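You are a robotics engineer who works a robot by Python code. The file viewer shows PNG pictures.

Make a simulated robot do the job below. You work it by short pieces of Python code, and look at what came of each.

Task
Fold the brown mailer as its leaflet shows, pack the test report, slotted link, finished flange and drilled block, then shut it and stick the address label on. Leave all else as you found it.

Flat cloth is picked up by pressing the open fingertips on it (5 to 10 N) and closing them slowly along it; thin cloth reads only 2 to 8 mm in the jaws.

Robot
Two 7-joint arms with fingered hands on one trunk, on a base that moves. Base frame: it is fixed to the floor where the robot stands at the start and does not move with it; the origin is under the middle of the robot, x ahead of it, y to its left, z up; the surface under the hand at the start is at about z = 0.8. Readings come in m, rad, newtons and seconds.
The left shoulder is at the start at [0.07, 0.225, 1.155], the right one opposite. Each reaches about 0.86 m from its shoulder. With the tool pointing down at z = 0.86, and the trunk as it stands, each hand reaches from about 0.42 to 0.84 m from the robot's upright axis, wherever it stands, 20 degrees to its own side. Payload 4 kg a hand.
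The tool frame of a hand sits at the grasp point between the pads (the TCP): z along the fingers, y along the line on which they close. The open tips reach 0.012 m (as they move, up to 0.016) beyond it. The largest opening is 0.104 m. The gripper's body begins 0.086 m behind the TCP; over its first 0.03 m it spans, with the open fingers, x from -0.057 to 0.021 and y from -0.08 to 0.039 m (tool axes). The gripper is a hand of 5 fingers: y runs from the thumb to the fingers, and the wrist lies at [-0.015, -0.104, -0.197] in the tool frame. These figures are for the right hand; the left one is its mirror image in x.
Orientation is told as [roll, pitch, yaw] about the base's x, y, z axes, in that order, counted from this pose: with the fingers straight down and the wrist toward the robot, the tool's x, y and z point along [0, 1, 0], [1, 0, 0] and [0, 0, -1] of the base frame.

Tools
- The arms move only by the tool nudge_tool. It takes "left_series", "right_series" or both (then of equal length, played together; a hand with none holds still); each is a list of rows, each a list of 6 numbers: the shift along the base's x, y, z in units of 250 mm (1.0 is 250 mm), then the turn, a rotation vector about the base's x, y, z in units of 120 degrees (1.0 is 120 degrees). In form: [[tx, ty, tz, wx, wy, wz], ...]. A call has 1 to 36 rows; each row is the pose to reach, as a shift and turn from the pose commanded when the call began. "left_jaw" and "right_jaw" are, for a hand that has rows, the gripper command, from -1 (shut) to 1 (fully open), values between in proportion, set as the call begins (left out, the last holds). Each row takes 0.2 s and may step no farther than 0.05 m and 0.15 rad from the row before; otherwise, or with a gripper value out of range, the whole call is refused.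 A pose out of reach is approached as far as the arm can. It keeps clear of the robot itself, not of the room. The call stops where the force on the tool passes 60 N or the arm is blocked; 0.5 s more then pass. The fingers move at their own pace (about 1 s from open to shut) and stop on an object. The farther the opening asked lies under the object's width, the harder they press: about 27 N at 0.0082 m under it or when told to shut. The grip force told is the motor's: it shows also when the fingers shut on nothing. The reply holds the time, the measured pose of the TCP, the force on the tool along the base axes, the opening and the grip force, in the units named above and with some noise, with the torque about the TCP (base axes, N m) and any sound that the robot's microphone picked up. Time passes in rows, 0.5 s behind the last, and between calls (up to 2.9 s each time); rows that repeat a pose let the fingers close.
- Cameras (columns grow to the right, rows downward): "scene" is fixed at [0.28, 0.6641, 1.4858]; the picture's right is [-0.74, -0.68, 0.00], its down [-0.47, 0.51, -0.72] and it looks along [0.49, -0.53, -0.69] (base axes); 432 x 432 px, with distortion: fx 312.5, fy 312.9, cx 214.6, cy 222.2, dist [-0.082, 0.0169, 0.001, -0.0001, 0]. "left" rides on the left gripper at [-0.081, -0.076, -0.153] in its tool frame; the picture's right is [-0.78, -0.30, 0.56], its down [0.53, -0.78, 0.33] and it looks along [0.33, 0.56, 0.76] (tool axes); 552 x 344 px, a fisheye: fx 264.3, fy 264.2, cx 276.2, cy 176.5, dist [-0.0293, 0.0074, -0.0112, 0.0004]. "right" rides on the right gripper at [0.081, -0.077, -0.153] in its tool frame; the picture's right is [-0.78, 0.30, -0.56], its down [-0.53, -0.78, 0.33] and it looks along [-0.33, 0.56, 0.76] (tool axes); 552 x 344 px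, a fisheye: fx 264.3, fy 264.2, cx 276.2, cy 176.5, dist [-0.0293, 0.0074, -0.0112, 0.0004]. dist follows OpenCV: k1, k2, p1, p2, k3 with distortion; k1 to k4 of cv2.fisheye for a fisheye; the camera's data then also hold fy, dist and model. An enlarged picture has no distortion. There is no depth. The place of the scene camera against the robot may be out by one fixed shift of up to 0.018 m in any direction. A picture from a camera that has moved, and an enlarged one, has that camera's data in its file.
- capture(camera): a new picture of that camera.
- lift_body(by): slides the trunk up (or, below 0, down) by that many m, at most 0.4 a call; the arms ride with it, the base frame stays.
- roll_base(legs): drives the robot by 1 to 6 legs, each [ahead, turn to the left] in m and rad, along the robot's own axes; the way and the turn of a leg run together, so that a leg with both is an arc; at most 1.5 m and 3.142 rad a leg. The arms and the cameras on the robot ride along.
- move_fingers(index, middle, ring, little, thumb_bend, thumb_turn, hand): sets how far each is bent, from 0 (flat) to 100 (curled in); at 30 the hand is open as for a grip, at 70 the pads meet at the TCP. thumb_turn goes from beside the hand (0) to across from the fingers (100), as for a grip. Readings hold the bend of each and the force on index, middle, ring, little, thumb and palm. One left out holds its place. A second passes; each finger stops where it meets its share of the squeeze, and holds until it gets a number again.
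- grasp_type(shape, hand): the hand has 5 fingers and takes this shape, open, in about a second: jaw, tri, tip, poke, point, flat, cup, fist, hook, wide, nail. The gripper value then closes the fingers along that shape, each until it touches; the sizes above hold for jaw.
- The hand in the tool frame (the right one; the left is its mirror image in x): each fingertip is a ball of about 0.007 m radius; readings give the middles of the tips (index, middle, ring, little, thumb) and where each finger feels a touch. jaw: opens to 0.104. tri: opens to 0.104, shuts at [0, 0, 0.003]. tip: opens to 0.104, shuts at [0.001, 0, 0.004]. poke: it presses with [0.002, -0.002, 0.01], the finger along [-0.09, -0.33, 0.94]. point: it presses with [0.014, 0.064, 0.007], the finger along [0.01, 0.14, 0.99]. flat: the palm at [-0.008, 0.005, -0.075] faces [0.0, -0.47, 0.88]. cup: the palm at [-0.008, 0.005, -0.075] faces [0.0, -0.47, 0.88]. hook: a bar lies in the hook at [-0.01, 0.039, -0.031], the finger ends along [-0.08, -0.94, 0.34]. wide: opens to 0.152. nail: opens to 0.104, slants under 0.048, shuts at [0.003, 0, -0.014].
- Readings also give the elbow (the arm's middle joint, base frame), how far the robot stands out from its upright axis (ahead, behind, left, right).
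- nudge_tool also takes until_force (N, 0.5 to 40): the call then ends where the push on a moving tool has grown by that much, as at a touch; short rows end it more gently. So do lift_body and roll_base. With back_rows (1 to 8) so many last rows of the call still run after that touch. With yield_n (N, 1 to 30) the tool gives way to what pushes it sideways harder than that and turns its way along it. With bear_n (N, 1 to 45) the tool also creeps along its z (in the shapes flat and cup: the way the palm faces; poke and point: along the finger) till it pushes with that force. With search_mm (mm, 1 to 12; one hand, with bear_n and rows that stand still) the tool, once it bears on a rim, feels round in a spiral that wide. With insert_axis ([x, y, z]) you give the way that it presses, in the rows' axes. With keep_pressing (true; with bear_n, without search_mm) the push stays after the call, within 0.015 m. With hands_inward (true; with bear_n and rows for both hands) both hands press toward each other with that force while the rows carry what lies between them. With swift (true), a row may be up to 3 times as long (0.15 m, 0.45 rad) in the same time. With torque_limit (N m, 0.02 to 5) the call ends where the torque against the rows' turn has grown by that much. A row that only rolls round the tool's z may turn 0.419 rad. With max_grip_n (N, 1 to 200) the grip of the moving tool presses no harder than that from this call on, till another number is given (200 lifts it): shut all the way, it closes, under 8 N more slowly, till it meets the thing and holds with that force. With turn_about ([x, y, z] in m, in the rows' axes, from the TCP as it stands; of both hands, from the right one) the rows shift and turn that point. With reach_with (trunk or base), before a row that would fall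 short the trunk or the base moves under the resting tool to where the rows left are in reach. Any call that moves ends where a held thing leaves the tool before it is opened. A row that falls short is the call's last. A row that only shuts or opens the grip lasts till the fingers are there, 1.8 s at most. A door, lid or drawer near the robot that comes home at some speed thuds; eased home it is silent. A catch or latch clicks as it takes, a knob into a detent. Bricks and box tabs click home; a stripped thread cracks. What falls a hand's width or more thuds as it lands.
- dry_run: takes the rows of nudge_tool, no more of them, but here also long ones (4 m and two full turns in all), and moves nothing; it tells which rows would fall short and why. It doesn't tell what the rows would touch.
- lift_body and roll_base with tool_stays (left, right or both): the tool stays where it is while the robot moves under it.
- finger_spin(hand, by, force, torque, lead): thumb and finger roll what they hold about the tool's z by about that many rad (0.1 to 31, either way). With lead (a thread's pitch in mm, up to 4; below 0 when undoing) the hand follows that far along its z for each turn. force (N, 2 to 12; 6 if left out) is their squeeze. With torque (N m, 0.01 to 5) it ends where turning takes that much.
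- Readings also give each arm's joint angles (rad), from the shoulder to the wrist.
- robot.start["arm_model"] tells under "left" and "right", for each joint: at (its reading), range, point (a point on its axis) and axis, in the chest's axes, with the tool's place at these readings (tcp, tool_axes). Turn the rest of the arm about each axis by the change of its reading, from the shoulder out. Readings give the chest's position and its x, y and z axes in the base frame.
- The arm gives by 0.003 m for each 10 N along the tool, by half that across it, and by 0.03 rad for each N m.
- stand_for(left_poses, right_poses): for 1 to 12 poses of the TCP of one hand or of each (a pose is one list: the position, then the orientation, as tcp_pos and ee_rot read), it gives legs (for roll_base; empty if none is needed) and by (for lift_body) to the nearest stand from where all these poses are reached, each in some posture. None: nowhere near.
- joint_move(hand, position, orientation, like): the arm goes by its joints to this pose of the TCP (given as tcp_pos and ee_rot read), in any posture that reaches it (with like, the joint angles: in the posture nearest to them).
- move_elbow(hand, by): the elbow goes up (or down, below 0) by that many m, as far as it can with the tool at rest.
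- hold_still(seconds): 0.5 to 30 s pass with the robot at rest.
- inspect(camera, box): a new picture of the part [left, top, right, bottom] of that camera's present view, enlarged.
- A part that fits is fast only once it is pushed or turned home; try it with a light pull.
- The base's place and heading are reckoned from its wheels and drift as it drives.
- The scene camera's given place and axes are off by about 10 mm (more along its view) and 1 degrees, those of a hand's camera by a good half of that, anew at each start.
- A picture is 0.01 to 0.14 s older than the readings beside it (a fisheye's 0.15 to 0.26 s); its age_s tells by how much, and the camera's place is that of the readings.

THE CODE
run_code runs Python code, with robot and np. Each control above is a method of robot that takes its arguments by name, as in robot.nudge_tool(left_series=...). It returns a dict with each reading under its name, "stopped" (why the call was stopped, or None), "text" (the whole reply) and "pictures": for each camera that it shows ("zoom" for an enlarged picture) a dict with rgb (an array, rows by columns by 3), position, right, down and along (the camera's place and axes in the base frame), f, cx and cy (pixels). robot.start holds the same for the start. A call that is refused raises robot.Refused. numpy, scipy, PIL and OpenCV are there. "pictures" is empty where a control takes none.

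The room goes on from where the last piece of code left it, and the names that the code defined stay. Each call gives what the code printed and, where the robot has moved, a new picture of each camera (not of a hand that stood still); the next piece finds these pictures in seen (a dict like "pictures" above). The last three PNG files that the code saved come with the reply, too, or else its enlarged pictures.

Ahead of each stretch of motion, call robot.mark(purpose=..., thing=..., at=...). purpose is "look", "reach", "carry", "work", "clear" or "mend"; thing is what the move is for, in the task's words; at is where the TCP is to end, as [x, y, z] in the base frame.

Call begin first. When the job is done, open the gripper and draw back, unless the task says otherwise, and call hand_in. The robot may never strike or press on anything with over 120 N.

Request:
begin()

```text
The code runs in /workdir/runs/start0.
time: 0.0
left_tcp_pos: [0.4841, 0.3423, 1.0608]
left_ee_rot: [0.001, 0.0, -0.001]
left_ft_force: [0.4, 0.4, -0.7]
left_ft_torque: [0.03, 0.02, 0.02]
left_opening: 0.1036
left_gripper_force: 0.1
left_shape: jaw
left_bend: [30.0, 30.0, 30.0, 30.0, 30.0, 97.0]
left_finger forces: [0.1, 0.0, 0.1, 0.0, 0.1, 0.0]
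left_fingertips: [[-0.0058, 0.0583, 0.0028], [0.0111, 0.0586, 0.0041], [0.0279, 0.0597, -0.0006], [0.0428, 0.0574, -0.0185], [0.0, -0.0591, 0.0022]]
left_joint angles: [0.822, 1.096, -0.269, 2.108, 1.129, -1.749, 0.604]
left_elbow: [0.198, 0.5166, 1.0643]
right_tcp_pos: [0.6104, -0.0378, 1.0544]
right_ee_rot: [0.0, 0.002, 0.0]
right_ft_force: [0.5, 0.2, 0.7]
right_ft_torque: [-0.02, -0.03, -0.02]
right_opening: 0.1035
right_gripper_force: 0.0
right_shape: jaw
right_bend: [30.0, 30.0, 30.0, 30.0, 30.0, 97.0]
right_finger forces: [0.1, 0.1, 0.0, 0.1, 0.1, 0.0]
right_fingertips: [[0.0058, 0.0579, 0.0031], [-0.0107, 0.0591, 0.0037], [-0.028, 0.0593, 0.0], [-0.0427, 0.0578, -0.0194], [-0.0002, -0.0589, 0.0023]]
right_joint angles: [1.658, 0.384, -1.391, 1.587, -2.086, 1.534, -1.976]
right_elbow: [0.382, -0.3291, 1.1869]
trunk travel left (down, up): [-0.65, 0.29]
robot x, y, heading: [-0.0007, 0.0015, -0.003]
stands out: [0.686, 0.27, 0.597, 0.399]
chest position: [0.0001, -0.0011, 1.1552]
chest axes: [[1.0, 0.0, -0.0002], [0.0, 1.0, -0.0001], [0.0002, 0.0001, 1.0]]
at 0 s; pictures: scene, right, left
```

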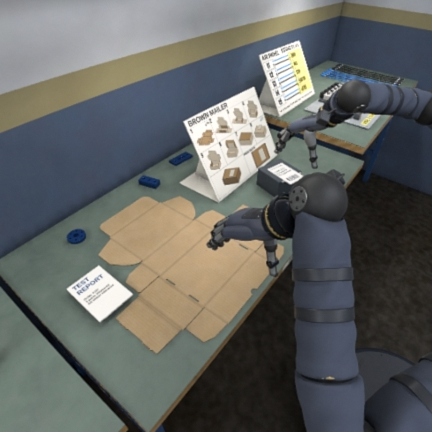

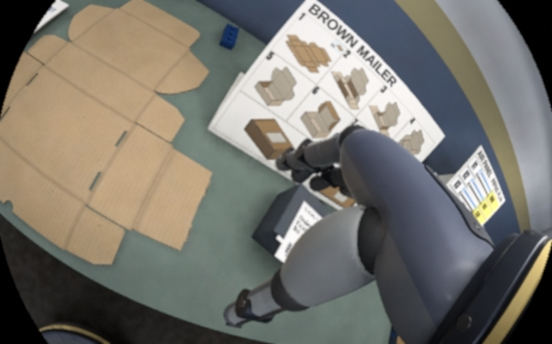

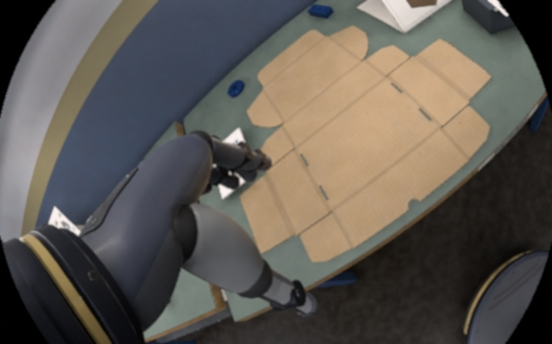

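```python
import numpy as np, cv2, json
from PIL import Image
print(robot.start.keys())
for k,v in robot.start['pictures'].items():
    print(k, {a:(b if a!='rgb' else b.shape) for a,b in v.items()})
r=robot.inspect(camera='scene', box=[175,80,285,205])
print(r['text'])
Image.fromarray(r['pictures']['zoom']['rgb']).save('z1.png')
r=robot.inspect(camera='right', box=[200,0,450,220])
Image.fromarray(r['pictures']['zoom']['rgb']).save('z2.png')
print({a:(b if a!='rgb' else b.shape) for a,b in r['pictures']['zoom'].items()})
```

```text
dict_keys(['stopped', 'text', 'time', 'left_tcp_pos', 'left_ee_rot', 'left_ft_force', 'left_ft_torque', 'left_opening', 'left_gripper_force', 'left_shape', 'left_bend', 'left_finger forces', 'left_fingertips', 'left_joint angles', 'left_elbow', 'right_tcp_pos', 'right_ee_rot', 'right_ft_force', 'right_ft_torque', 'right_opening', 'right_gripper_force', 'right_shape', 'right_bend', 'right_finger forces', 'right_fingertips', 'right_joint angles', 'right_elbow', 'trunk travel left (down, up)', 'robot x, y, heading', 'stands out', 'chest position', 'chest axes', 'pictures', 'arm_model'])
scene {'position': array([0.28  , 0.6641, 1.4858]), 'right': array([-0.7369, -0.676 ,  0.    ]), 'down': array([-0.4662,  0.5082, -0.7241]), 'along': array([ 0.4895, -0.5336, -0.6897]), 'f': 312.5, 'cx': 214.6, 'cy': 222.2, 'fy': 312.9, 'dist': array([-0.082 ,  0.0169,  0.001 , -0.0001,  0.    ]), 'model': 'radial', 'age_s': 0.06, 'rgb': (432, 432, 3)}
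right {'position': array([0.5333, 0.0429, 1.2079]), 'right': array([ 0.2944, -0.7773,  0.556 ]), 'down': array([-0.7781, -0.5328, -0.3327]), 'along': array([ 0.5548, -0.3347, -0.7617]), 'f': 264.3, 'cx': 276.2, 'cy': 176.5, 'fy': 264.2, 'dist': array([-0.0293,  0.0074, -0.0112,  0.0004]), 'model': 'fisheye', 'age_s': 0.202, 'rgb': (344, 552, 3)}
left {'position': array([0.4058, 0.2601, 1.2145]), 'right': array([-0.2955, -0.7753, -0.5582]), 'down': array([-0.7778,  0.5346, -0.3307]), 'along': array([ 0.5548,  0.3364, -0.761 ]), 'f': 264.3, 'cx': 276.2, 'cy': 176.5, 'fy': 264.2, 'dist': array([-0.0293,  0.0074, -0.0112,  0.0004]), 'model': 'fisheye', 'age_s': 0.204, 'rgb': (344, 552, 3)}
3.37 times; it has an f, cx and cy of its own
{'position': array([0.5333, 0.0429, 1.2079]), 'right': array([ 0.2944, -0.7773,  0.556 ]), 'down': array([-0.7781, -0.5328, -0.3327]), 'along': array([ 0.5548, -0.3347, -0.7617]), 'f': 401.1, 'cx': 144.7, 'cy': 442.7, 'age_s': 0.202, 'rgb': (552, 552, 3)}
at 0 s; pictures: z1.png, z2.png
```

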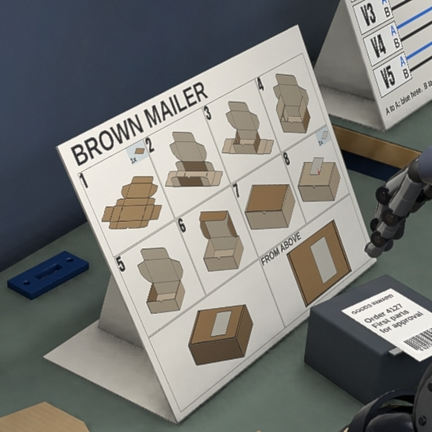

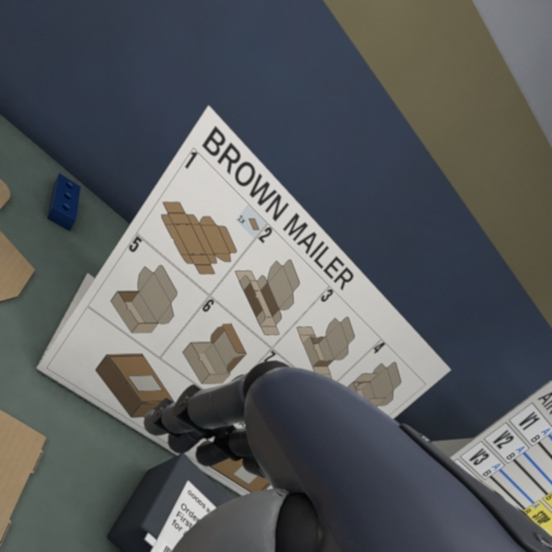

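```python
def zoom(cam,box,name,scale=2):
    r=robot.inspect(camera=cam, box=box)
    p=r['pictures']['zoom']
    im=Image.fromarray(p['rgb']); im=im.resize((im.width*scale,im.height*scale),Image.LANCZOS); im.save(name)
    return p
a=zoom('scene',[190,105,240,155],'z1.png')
b=zoom('scene',[220,92,270,142],'z2.png')
c=zoom('scene',[200,135,275,195],'z3.png')
```

```text
at 0 s; pictures: z1.png, z2.png, z3.png
```

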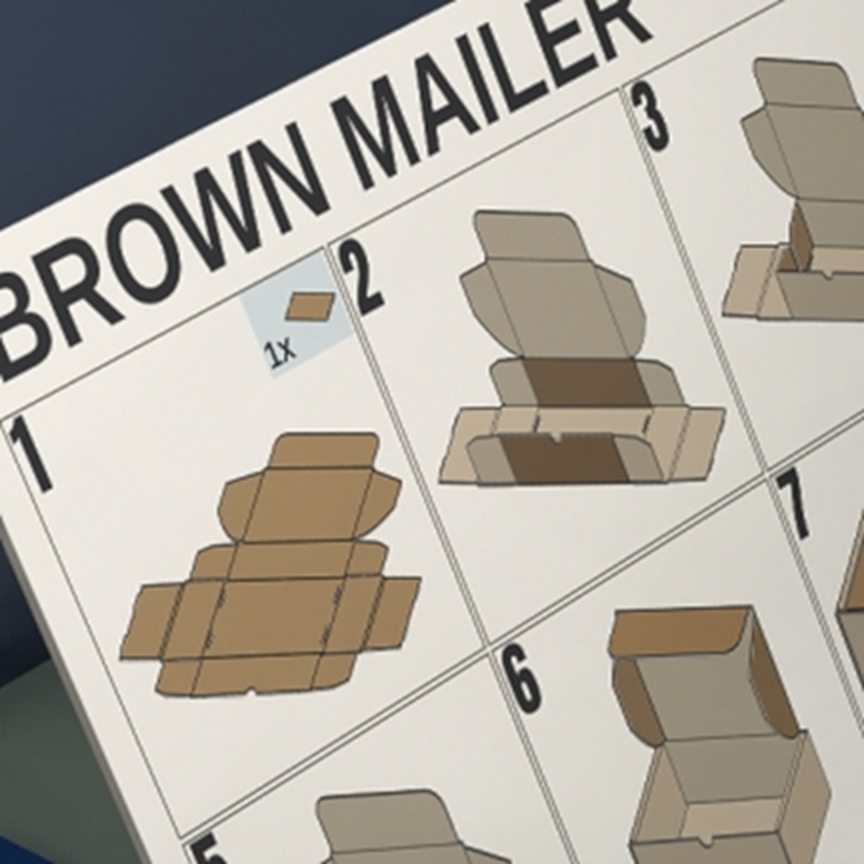

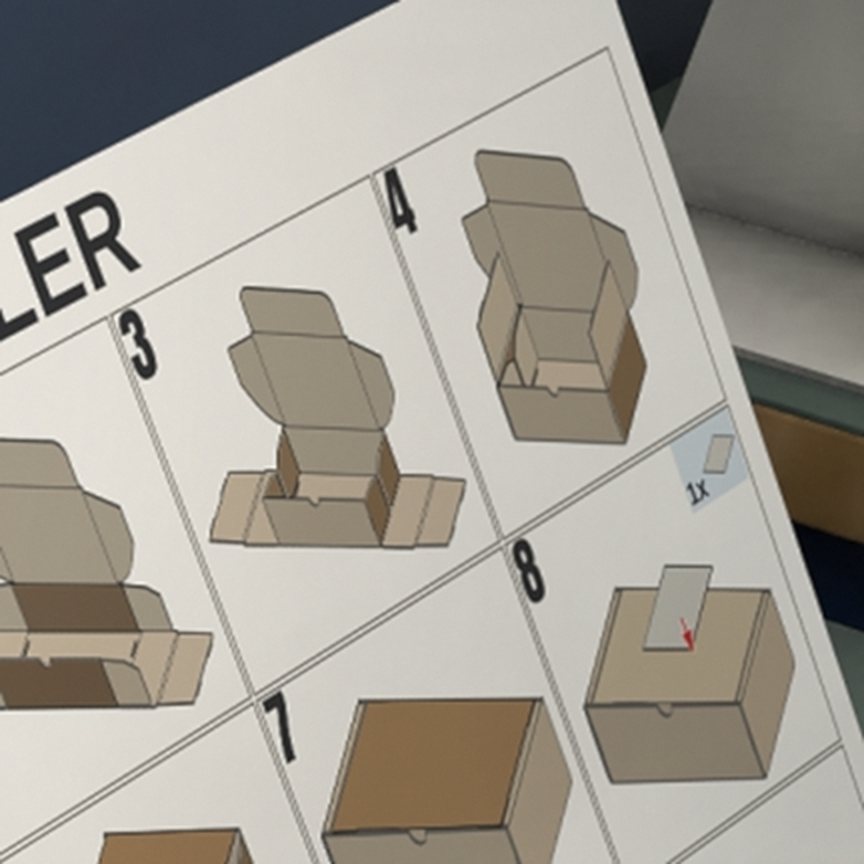

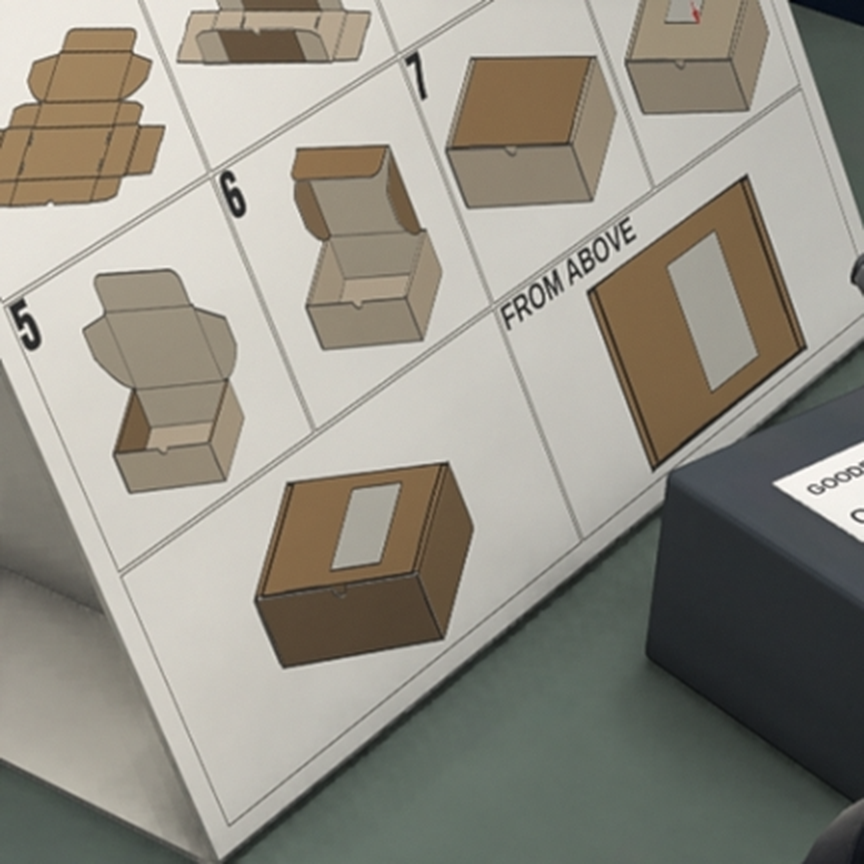

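```python
def proj(p,P):
    P=np.asarray(P,float); d=P-p['position']
    x=d@p['right']; y=d@p['down']; z=d@p['along']
    m=p.get('model'); fy=p.get('fy',p['f'])
    if m=='fisheye':
        r=np.hypot(x,y)+1e-12; th=np.arctan2(r,z); k=p['dist']
        td=th*(1+k[0]*th**2+k[1]*th**4+k[2]*th**6+k[3]*th**8)
        u=td*x/r; v=td*y/r
    elif m=='radial':
        a=x/z;b=y/z;r2=a*a+b*b;k=p['dist']
        s=1+k[0]*r2+k[1]*r2**2+k[4]*r2**3
        u=a*s+2*k[2]*a*b+k[3]*(r2+2*a*a); v=b*s+k[2]*(r2+2*b*b)+2*k[3]*a*b
    else: u=x/z; v=y/z
    return np.stack([p['f']*u+p['cx'],fy*v+p['cy']],-1)
def ray(p,uv):
    m=p.get('model'); fy=p.get('fy',p['f'])
    K=np.array([[p['f'],0,p['cx']],[0,fy,p['cy']],[0,0,1.]])
    pt=np.array(uv,float).reshape(1,1,2)
    if m=='fisheye': a,b=cv2.fisheye.undistortPoints(pt,K,np.array(p['dist'],float))[0,0]
    elif m=='radial': a,b=cv2.undistortPoints(pt,K,np.array(p['dist'],float))[0,0]
    else: a=(uv[0]-p['cx'])/p['f']; b=(uv[1]-p['cy'])/fy
    d=a*p['right']+b*p['down']+p['along']
    return d/np.linalg.norm(d)
def onz(p,uv,z):
    d=ray(p,uv); return p['position']+d*(z-p['position'][2])/d[2]
def tri(obs):
    A=np.zeros((3,3));b=np.zeros(3)
    for p,uv in obs:
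        d=ray(p,uv);M=np.eye(3)-np.outer(d,d);A+=M;b+=M@p['position']
    X=np.linalg.solve(A,b)
    return X,[np.round(proj(p,X)-uv,1) for p,uv in obs]
def top(ps,z,xr,yr,res=0.001,name=None,grid=0.05):
    # up = +x, left = +y
    if isinstance(ps,dict): ps=[ps]
    xs=np.arange(xr[1],xr[0],-res); ys=np.arange(yr[1],yr[0],-res)
    X,Y=np.meshgrid(xs,ys,indexing='ij'); P=np.stack([X,Y,np.full_like(X,z)],-1)
    out=np.zeros(X.shape+(3,),np.uint8)
    for p in ps:
        uv=proj(p,P).astype(np.float32)
        im=cv2.remap(p['rgb'],uv[...,0],uv[...,1],cv2.INTER_CUBIC)
        h,w=p['rgb'].shape[:2]
        ok=(uv[...,0]>2)&(uv[...,0]<w-3)&(uv[...,1]>2)&(uv[...,1]<h-3)&((P-p['position'])@p['along']>0)
        out[ok]=im[ok]
    if grid:
        for x in np.arange(np.ceil(xr[0]/grid)*grid,xr[1],grid):
            r=int(round((xr[1]-x)/res)); cv2.line(out,(0,r),(12,r),(255,255,0),1); cv2.putText(out,'%.2f'%x,(14,r+4),0,0.4,(255,255,0),1)
            for y in np.arange(np.ceil(yr[0]/grid)*grid,yr[1],grid):
                c=int(round((yr[1]-y)/res)); cv2.drawMarker(out,(c,r),(255,0,0),cv2.MARKER_CROSS,5,1)
        for y in np.arange(np.ceil(yr[0]/grid)*grid,yr[1],grid):
            c=int(round((yr[1]-y)/res)); cv2.putText(out,'%.2f'%y,(c-14,12),0,0.4,(255,255,0),1)
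    if name: Image.fromarray(out).save(name)
    return out
def insp(cam,box): return robot.inspect(camera=cam,box=box)['pictures']['zoom']
S0=robot.start['pictures']
sc=[S0['scene']]+[insp('scene',[x,y,x+110,y+110]) for x in (50,130,210) for y in (130,210,270)]
top(sc,0.8,(0.3,1.1),(-0.3,0.75),name='z1.png')
lf=[S0['left']]+[insp('left',[x,y,x+140,y+140]) for x in (200,300,400) for y in (0,120,200)]
top(lf,0.8,(0.3,1.1),(-0.3,0.75),name='z2.png')
rt=[S0['right']]+[insp('right',[x,y,x+140,y+140]) for x in (0,100,200) for y in (0,100,200)]
top(rt,0.8,(0.3,1.1),(-0.3,0.75),name='z3.png')
```

```text
at 0 s; pictures: z1.png, z2.png, z3.png
```

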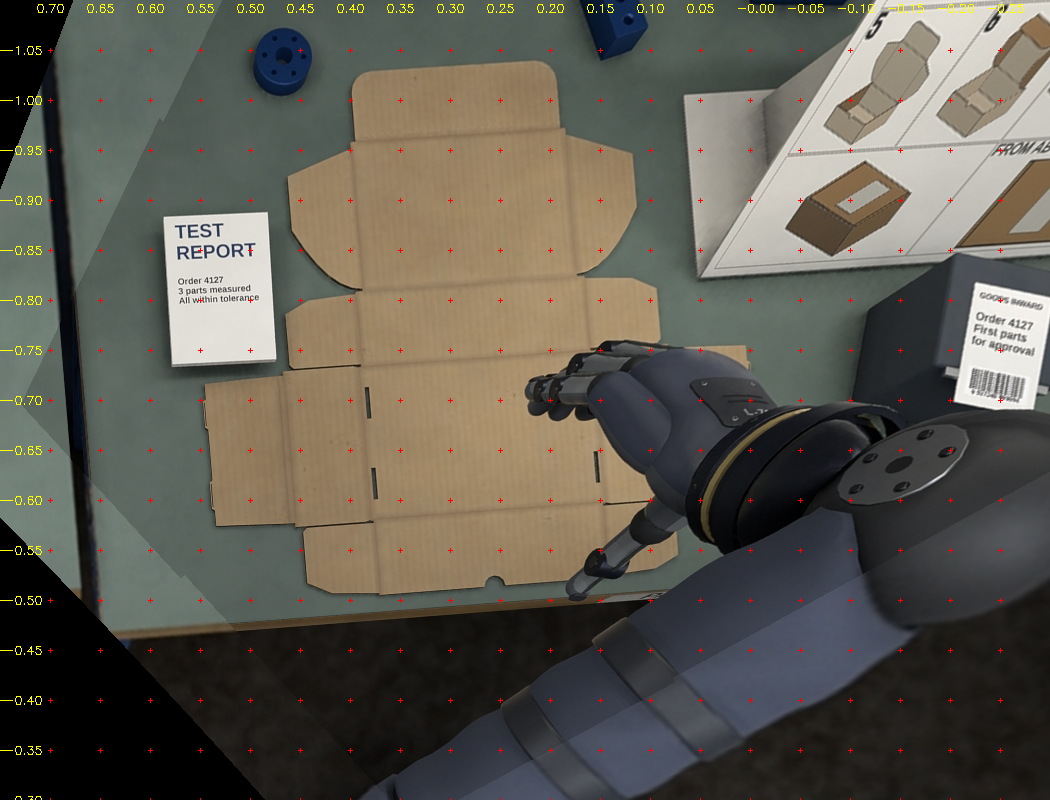

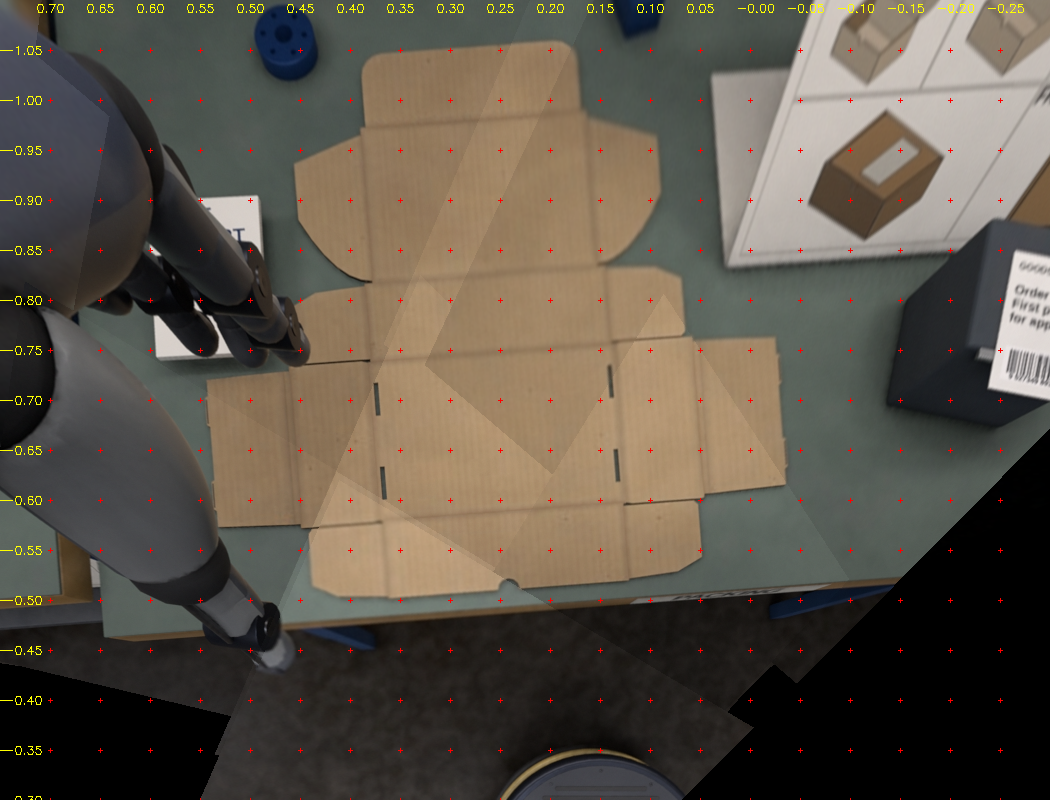

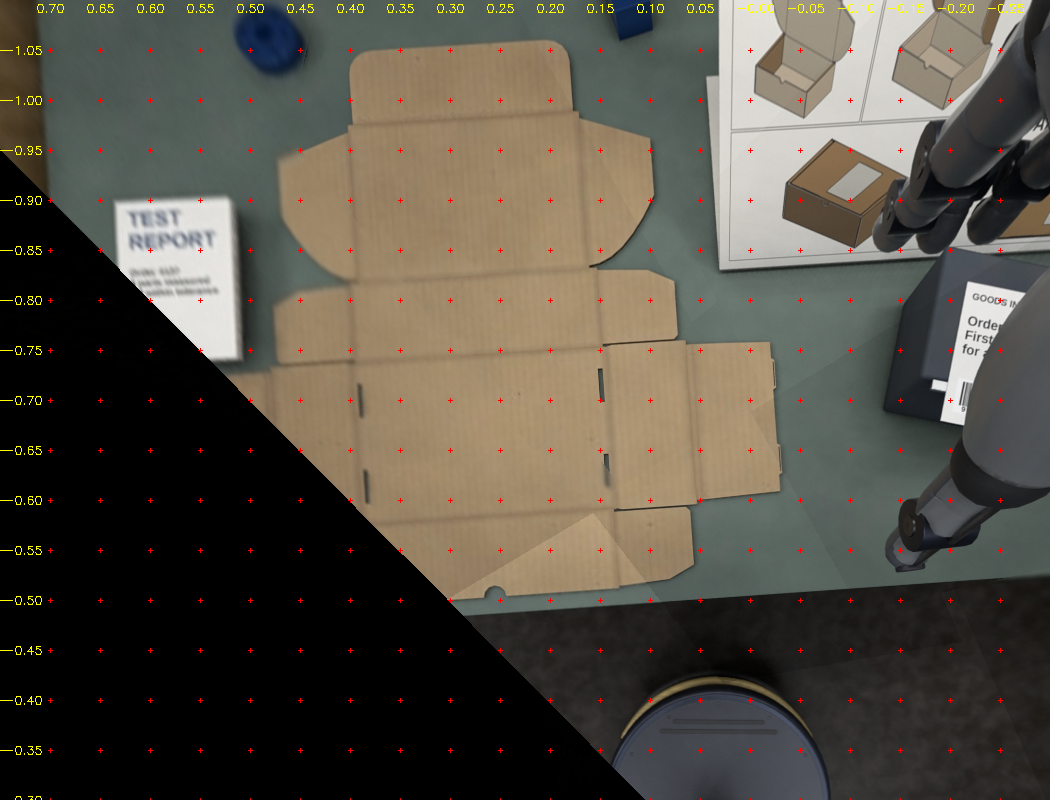

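```python
def tile(ims,name,cols=2):
    h=max(i.shape[0] for i in ims);w=max(i.shape[1] for i in ims)
    rows=(len(ims)+cols-1)//cols
    o=np.zeros((rows*h,cols*w,3),np.uint8)
    for k,i in enumerate(ims): o[(k//cols)*h:(k//cols)*h+i.shape[0],(k%cols)*w:(k%cols)*w+i.shape[1]]=i
    Image.fromarray(o).save(name)
zs=[insp('scene',b) for b in ([55,215,100,260],[130,160,175,205],[158,138,203,183],[60,255,140,335],[250,150,310,210],[300,50,420,170])]
tile([z['rgb'] for z in zs],'z1.png',3)
zr=[insp('right',b) for b in ([200,10,260,70],[240,175,340,275])]+[insp('left',b) for b in ([205,60,265,120],[295,0,355,50])]
tile([z['rgb'] for z in zr],'z2.png',2)
print(json.dumps(robot.start['arm_model'],default=lambda o:o.tolist()))
```

```text
{"left": {"at": [0.82222, 1.09554, -0.26896, 2.10818, 1.12958, -1.74812, 0.60423], "range": [[-1.15192, 2.96706], [-0.40143, 2.56563], [-2.56563, 2.56563], [0.03491, 2.51327], [-2.86234, 2.86234], [-2.00713, 2.00713], [-3.00197, 3.00197]], "point": [[0.0698, 0.1548, 0.0001], [0.0698, 0.2248, 0.0001], [0.103, 0.3129, -0.0307], [0.197, 0.5159, -0.0917], [0.2649, 0.4744, -0.0291], [0.3789, 0.3564, 0.1032], [0.412, 0.3565, 0.0593]], "axis": [[0.0, -1.0, -0.0001], [0.6805, -0.0001, 0.7328], [-0.3352, -0.8893, 0.3112], [0.4473, -0.4409, -0.7781], [-0.5407, 0.5597, -0.628], [-0.4532, -0.8228, -0.343], [-0.6021, -0.0012, 0.7984]], "slides": [false, false, false, false, false, false, false], "tcp": [0.4834, 0.3417, -0.094], "tool_axes": [[-0.0005, 1.0, 0.0012], [1.0, 0.0005, 0.0004], [0.0004, 0.0012, -1.0]]}, "right": {"at": [1.65806, 0.38362, -1.39173, 1.58581, -2.0848, 1.53449, -1.97624], "range": [[-1.15192, 2.96706], [-0.40143, 2.56563], [-2.56563, 2.56563], [0.03491, 2.51327], [-2.86234, 2.86234], [-2.00713, 2.00713], [-3.00197, 3.00197]], "point":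 [[0.0698, -0.1552, 0.0001], [0.0698, -0.2252, 0.0], [0.1612, -0.2622, 0.0081], [0.3817, -0.3304, 0.031], [0.4337, -0.2465, 0.0534], [0.5048, -0.053, 0.0973], [0.5379, -0.053, 0.0534]], "axis": [[0.0, -1.0, -0.0001], [0.0874, 0.0001, -0.9962], [0.9238, -0.3742, 0.081], [-0.1524, -0.1654, 0.9744], [0.3373, 0.918, 0.2086], [-0.734, 0.3952, -0.5524], [0.6014, 0.0001, -0.799]], "slides": [false, false, false, false, false, false, false], "tcp": [0.6091, -0.038, -0.1], "tool_axes": [[0.0006, 1.0, 0.0006], [1.0, -0.0006, -0.0006], [-0.0006, 0.0006, -1.0]]}}
at 0 s; pictures: z1.png, z2.png
```

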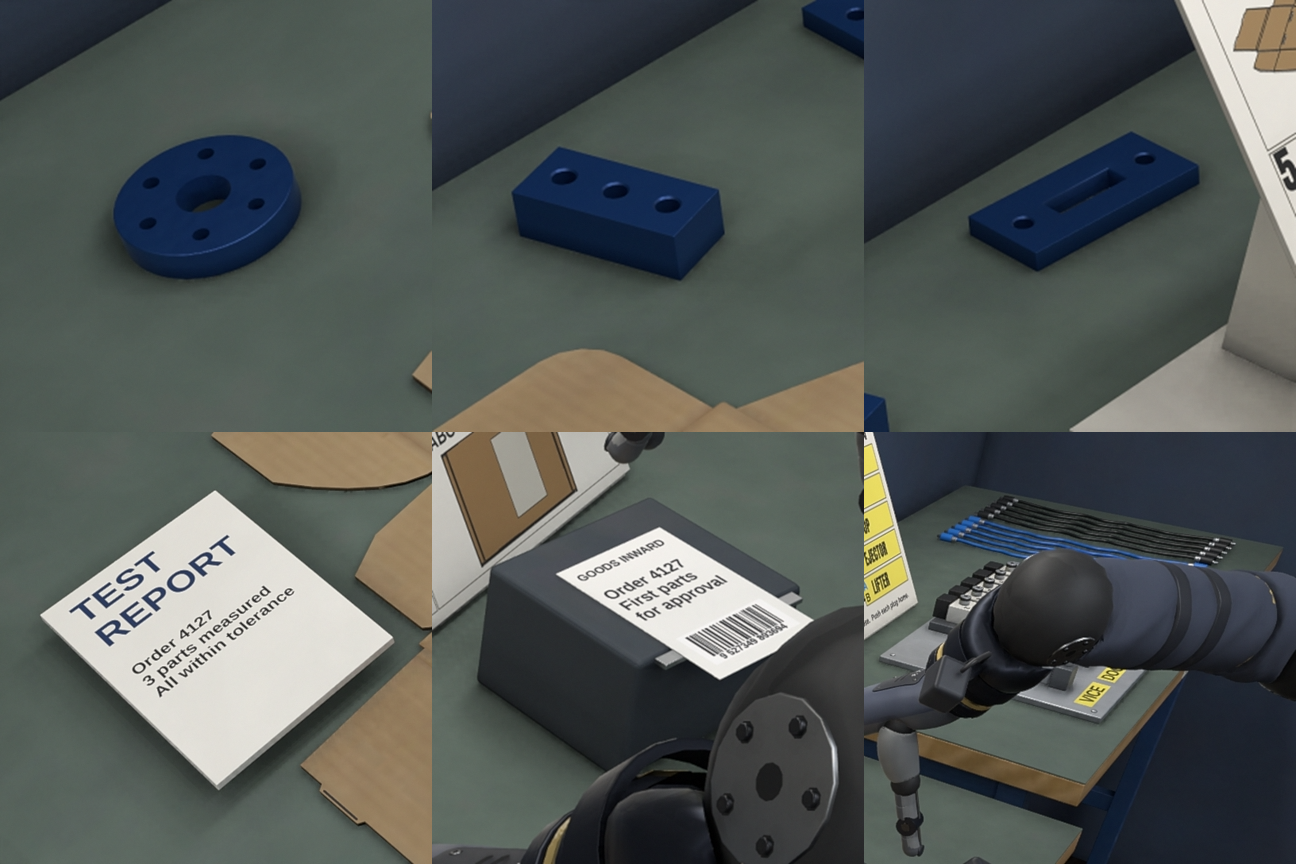

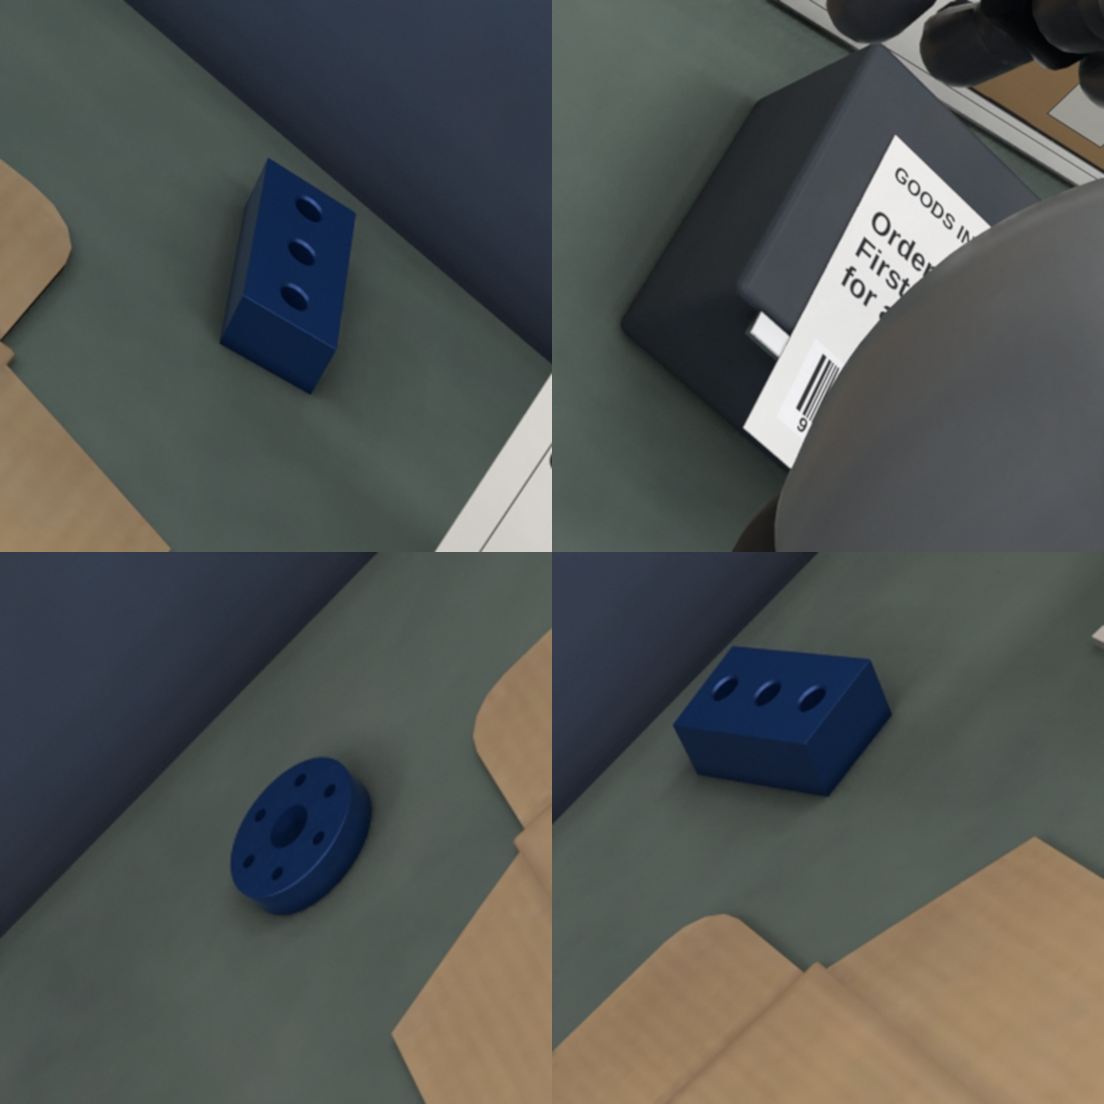

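```python
from scipy.optimize import least_squares
from scipy.spatial.transform import Rotation as Rot
F={'s_lf':dict(scene=(368,403),left=(377,399),right=(361,400)),
's_ln':dict(scene=(375,483),left=(383,483),right=(366,487)),
's_rn':dict(scene=(596,467),left=(617,465),right=(606,470)),
's_rf':dict(left=(611,381),right=(601,385)),
'lid_r':dict(scene=(565,128),left=(586,110),right=(578,111)),
'lid_l':dict(scene=(351,142),left=(360,128),right=(348,125)),
'df_r':dict(scene=(632,153),left=(657,135),right=(650,138)),
'df_l':dict(scene=(288,177),left=(294,163),right=(278,158)),
'notch':dict(scene=(495,576),left=(509,579),right=(495,586)),
'il_f':dict(scene=(205,384),left=(207,380)),
'il_n':dict(scene=(216,526),left=(217,527)),
'ir_f':dict(scene=(746,347),left=(775,337),right=(769,342)),
'ir_n':dict(left=(785,484),right=(780,490))}
cams=['scene','left','right']
def adj(p,d):
    q=dict(p); R=Rot.from_rotvec(d[3:6]).as_matrix()
    q['position']=p['position']+d[:3]
    for k in ('right','down','along'): q[k]=R@p[k]
    return q
obs=[]
for i,(k,v) in enumerate(F.items()):
    for c,(col,row) in v.items():
        obs.append((i,cams.index(c),proj(S0[c],[1.1-row*.001,0.75-col*.001,0.8])))
def res(x):
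    ds=x[:18].reshape(3,6); z=x[18]; P=x[19:].reshape(-1,2)
    cs=[adj(S0[c],ds[j]) for j,c in enumerate(cams)]
    r=[(proj(cs[j],[*P[i],z])-uv)/0.4 for i,j,uv in obs]
    r.append(ds[0,:3]/0.012); r.append(ds[0,3:]/0.012)
    for j in (1,2): r.append(ds[j,:3]/0.004); r.append(ds[j,3:]/0.007)
    return np.concatenate(r)
x0=np.concatenate([np.zeros(18),[0.8],np.array([[1.1-list(v.values())[0][1]*.001,0.75-list(v.values())[0][0]*.001] for v in F.values()]).ravel()])
s=least_squares(res,x0)
print(s.cost,s.x[:18].reshape(3,6).round(4),s.x[18])
for k,p in zip(F,s.x[19:].reshape(-1,2)): print(k,p.round(4))
DS=s.x[:18].reshape(3,6); ZT=s.x[18]
print(np.sqrt(np.diag(np.linalg.inv(s.jac.T@s.jac)))[18:23])
```

```text
8.4935093594235 [[-0.0058 -0.0042  0.0127 -0.0141 -0.0026 -0.0072]
 [ 0.0009 -0.0011  0.0032 -0.0012  0.001  -0.003 ]
 [-0.0003  0.0015 -0.0046 -0.0074 -0.006   0.004 ]] 0.8202275988510209
s_lf [0.6897 0.366 ]
s_ln [0.6089 0.3603]
s_rn [0.6257 0.1366]
s_rf [0.7059 0.1419]
lid_r [0.9652 0.1652]
lid_l [0.9493 0.3812]
df_r [0.9406 0.0973]
df_l [0.9158 0.4445]
notch [0.5166 0.2399]
il_f [0.7081 0.5287]
il_n [0.5671 0.5192]
ir_f [ 0.7475 -0.016 ]
ir_n [ 0.6076 -0.0263]
[0.00700661 0.00504114 0.00432447 0.00410751 0.00417408]
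at 0 s; pictures: none, as the robot has not moved
```

```python
SC=[adj(p,DS[0]) for p in sc]; LF=[adj(p,DS[1]) for p in lf]; RT=[adj(p,DS[2]) for p in rt]
top(SC,ZT,(0.45,1.05),(-0.08,0.62),res=0.0005,name='z1.png')
top(LF,ZT,(0.45,1.05),(-0.08,0.62),res=0.0005,name='z2.png')
top(RT,ZT,(0.45,1.05),(-0.08,0.62),res=0.0005,name='z3.png')
```

```text
at 0 s; pictures: z1.png, z2.png, z3.png
```

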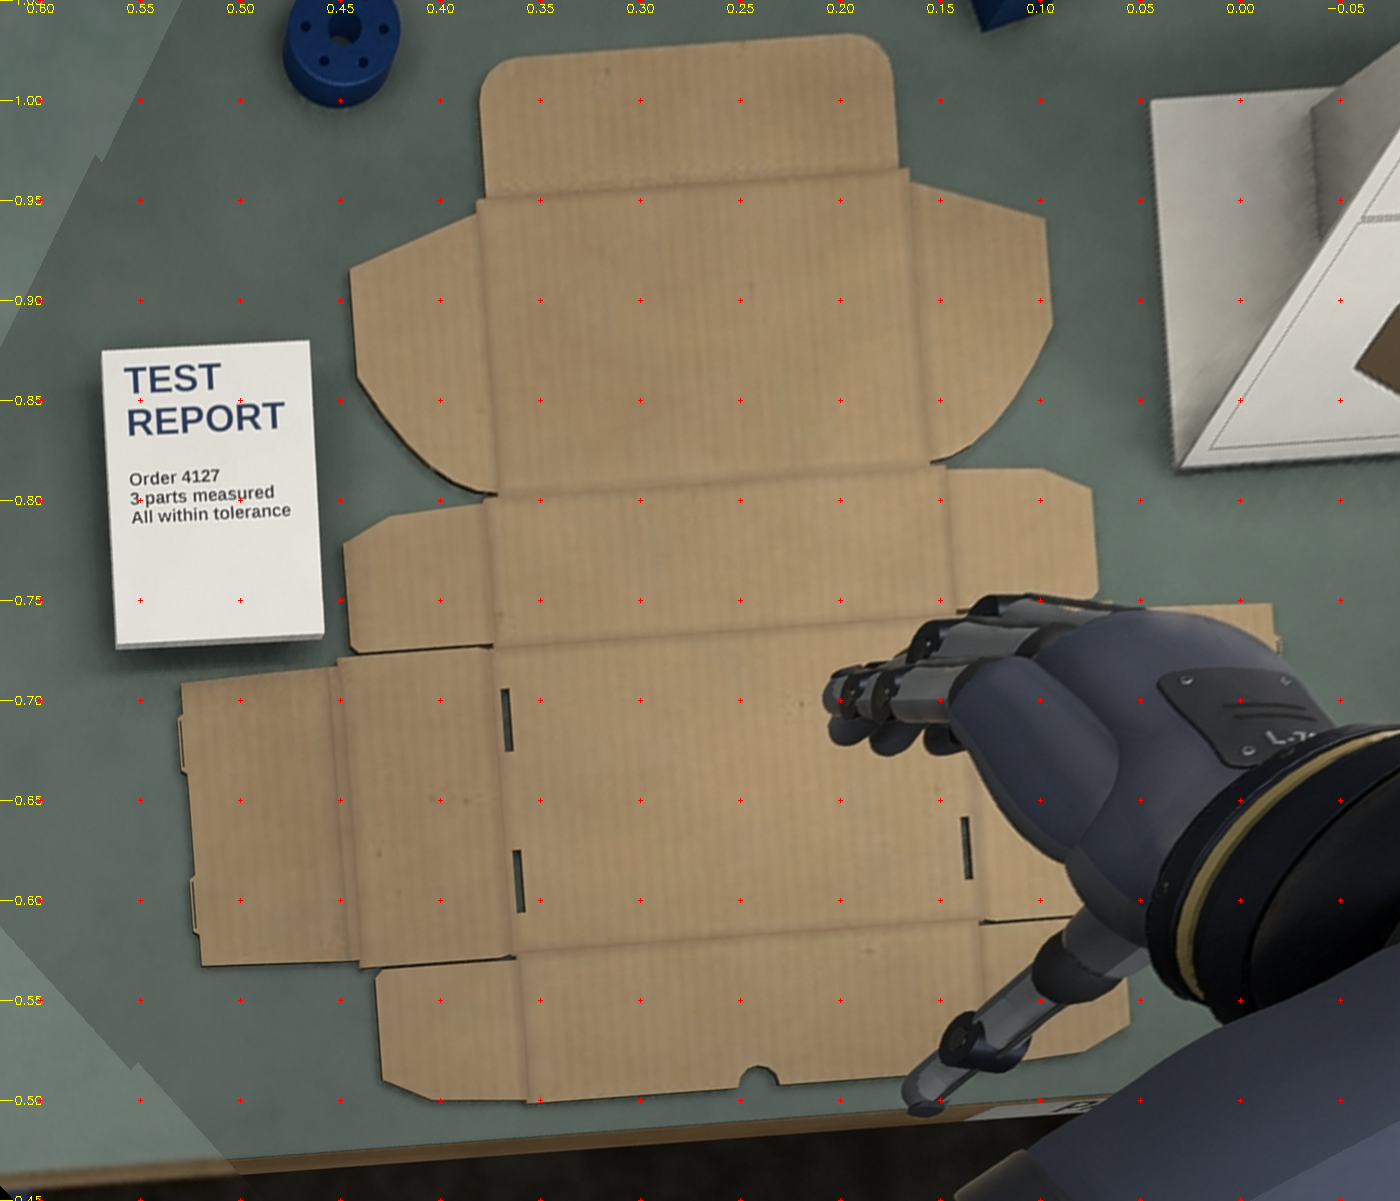

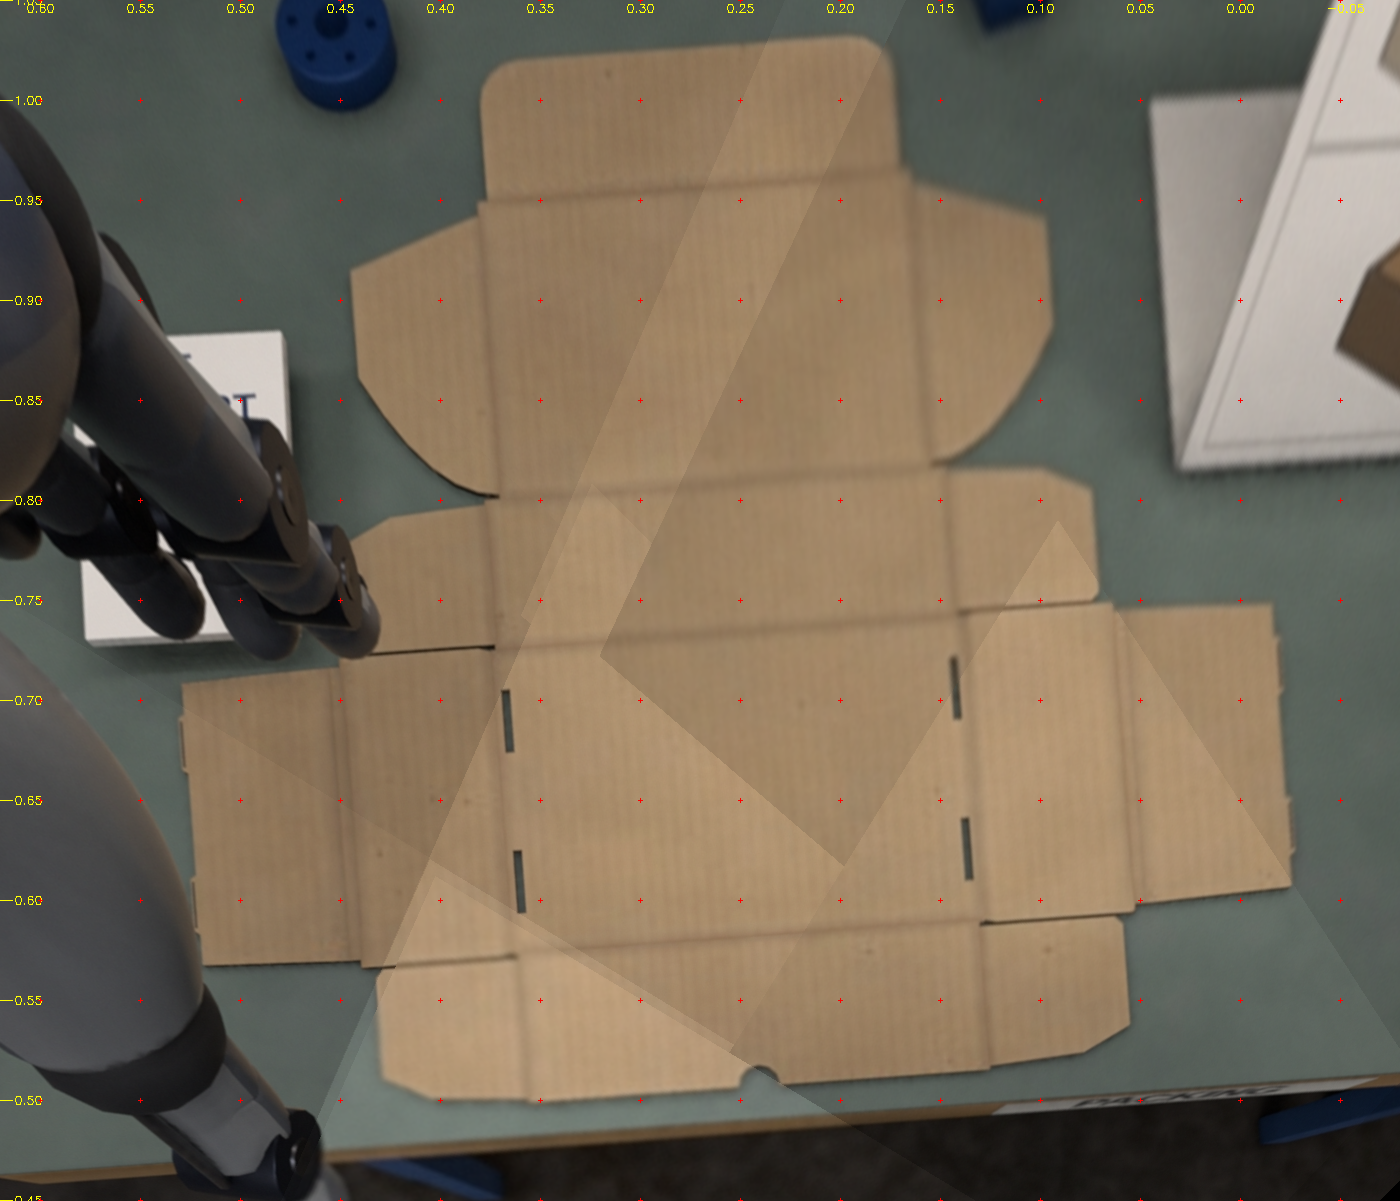

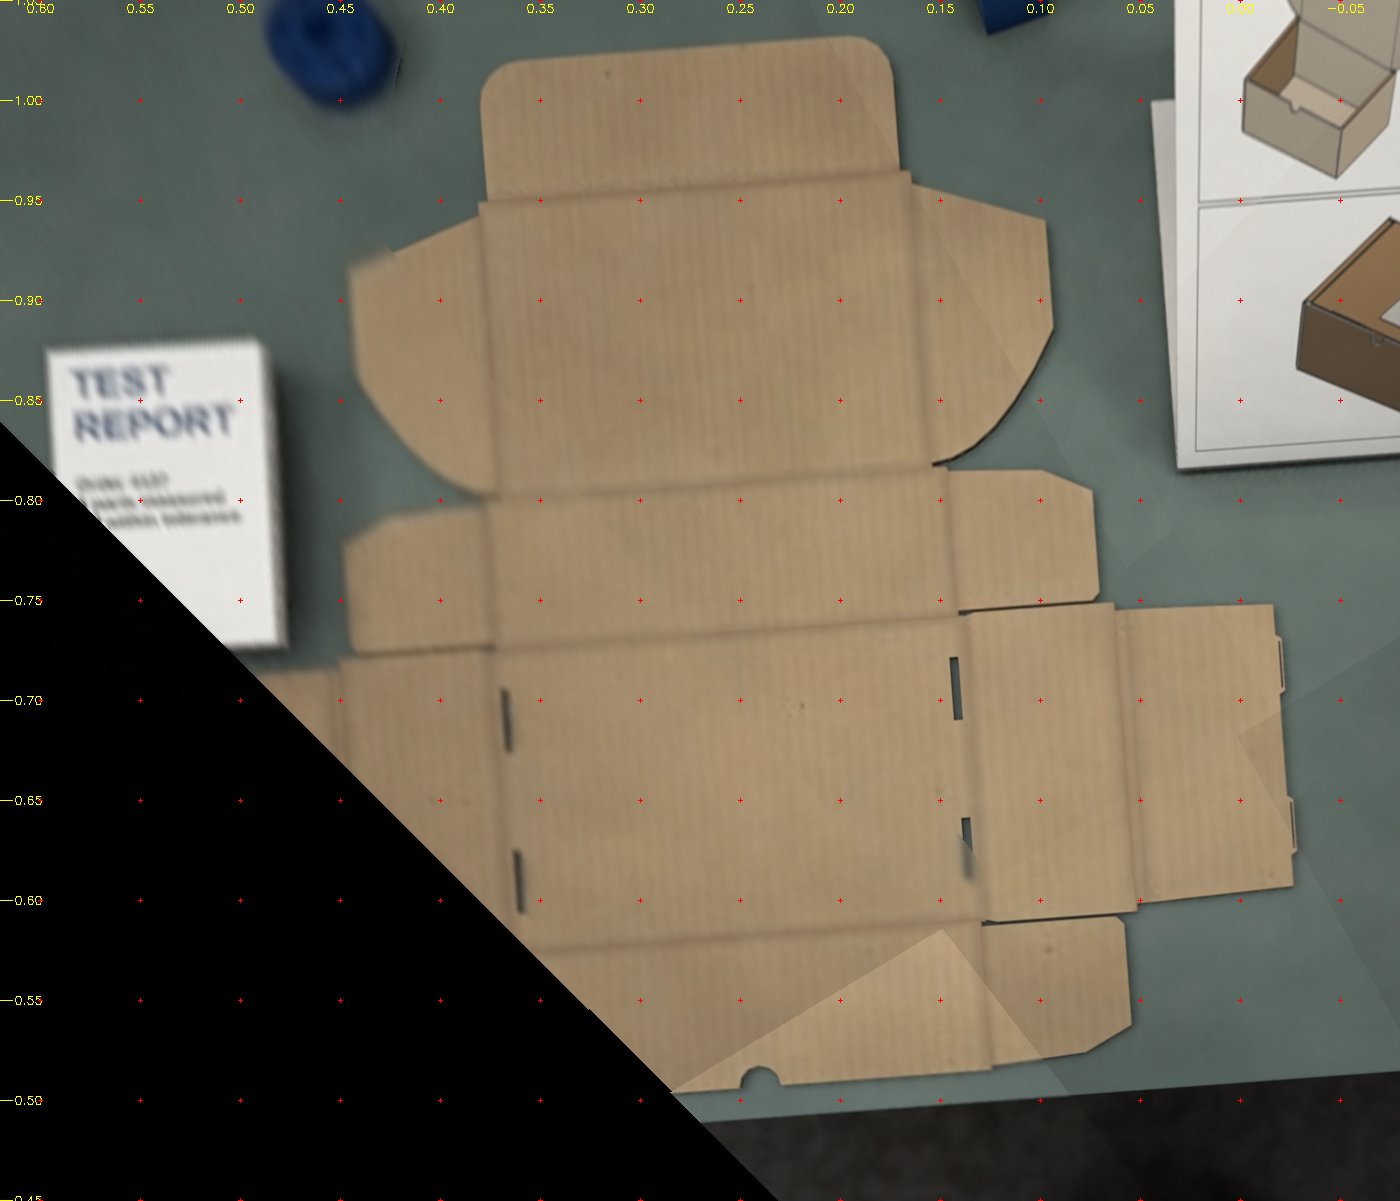

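```python
zs=[insp('scene',b) for b in ([200,195,295,290],[200,220,240,260],[255,245,290,280],[270,100,350,180],[105,300,165,360],[165,300,225,360])]
tile([z['rgb'] for z in zs],'z1.png',3)
zr=[insp('right',b) for b in ([265,120,365,220],[210,265,290,344])]+[insp('left',b) for b in ([190,120,290,220],[255,260,335,340])]
tile([z['rgb'] for z in zr],'z2.png',2)
print([m for m in dir(robot) if not m.startswith('_')])
```

```text
['Refused', 'start']
at 0 s; pictures: z1.png, z2.png
```

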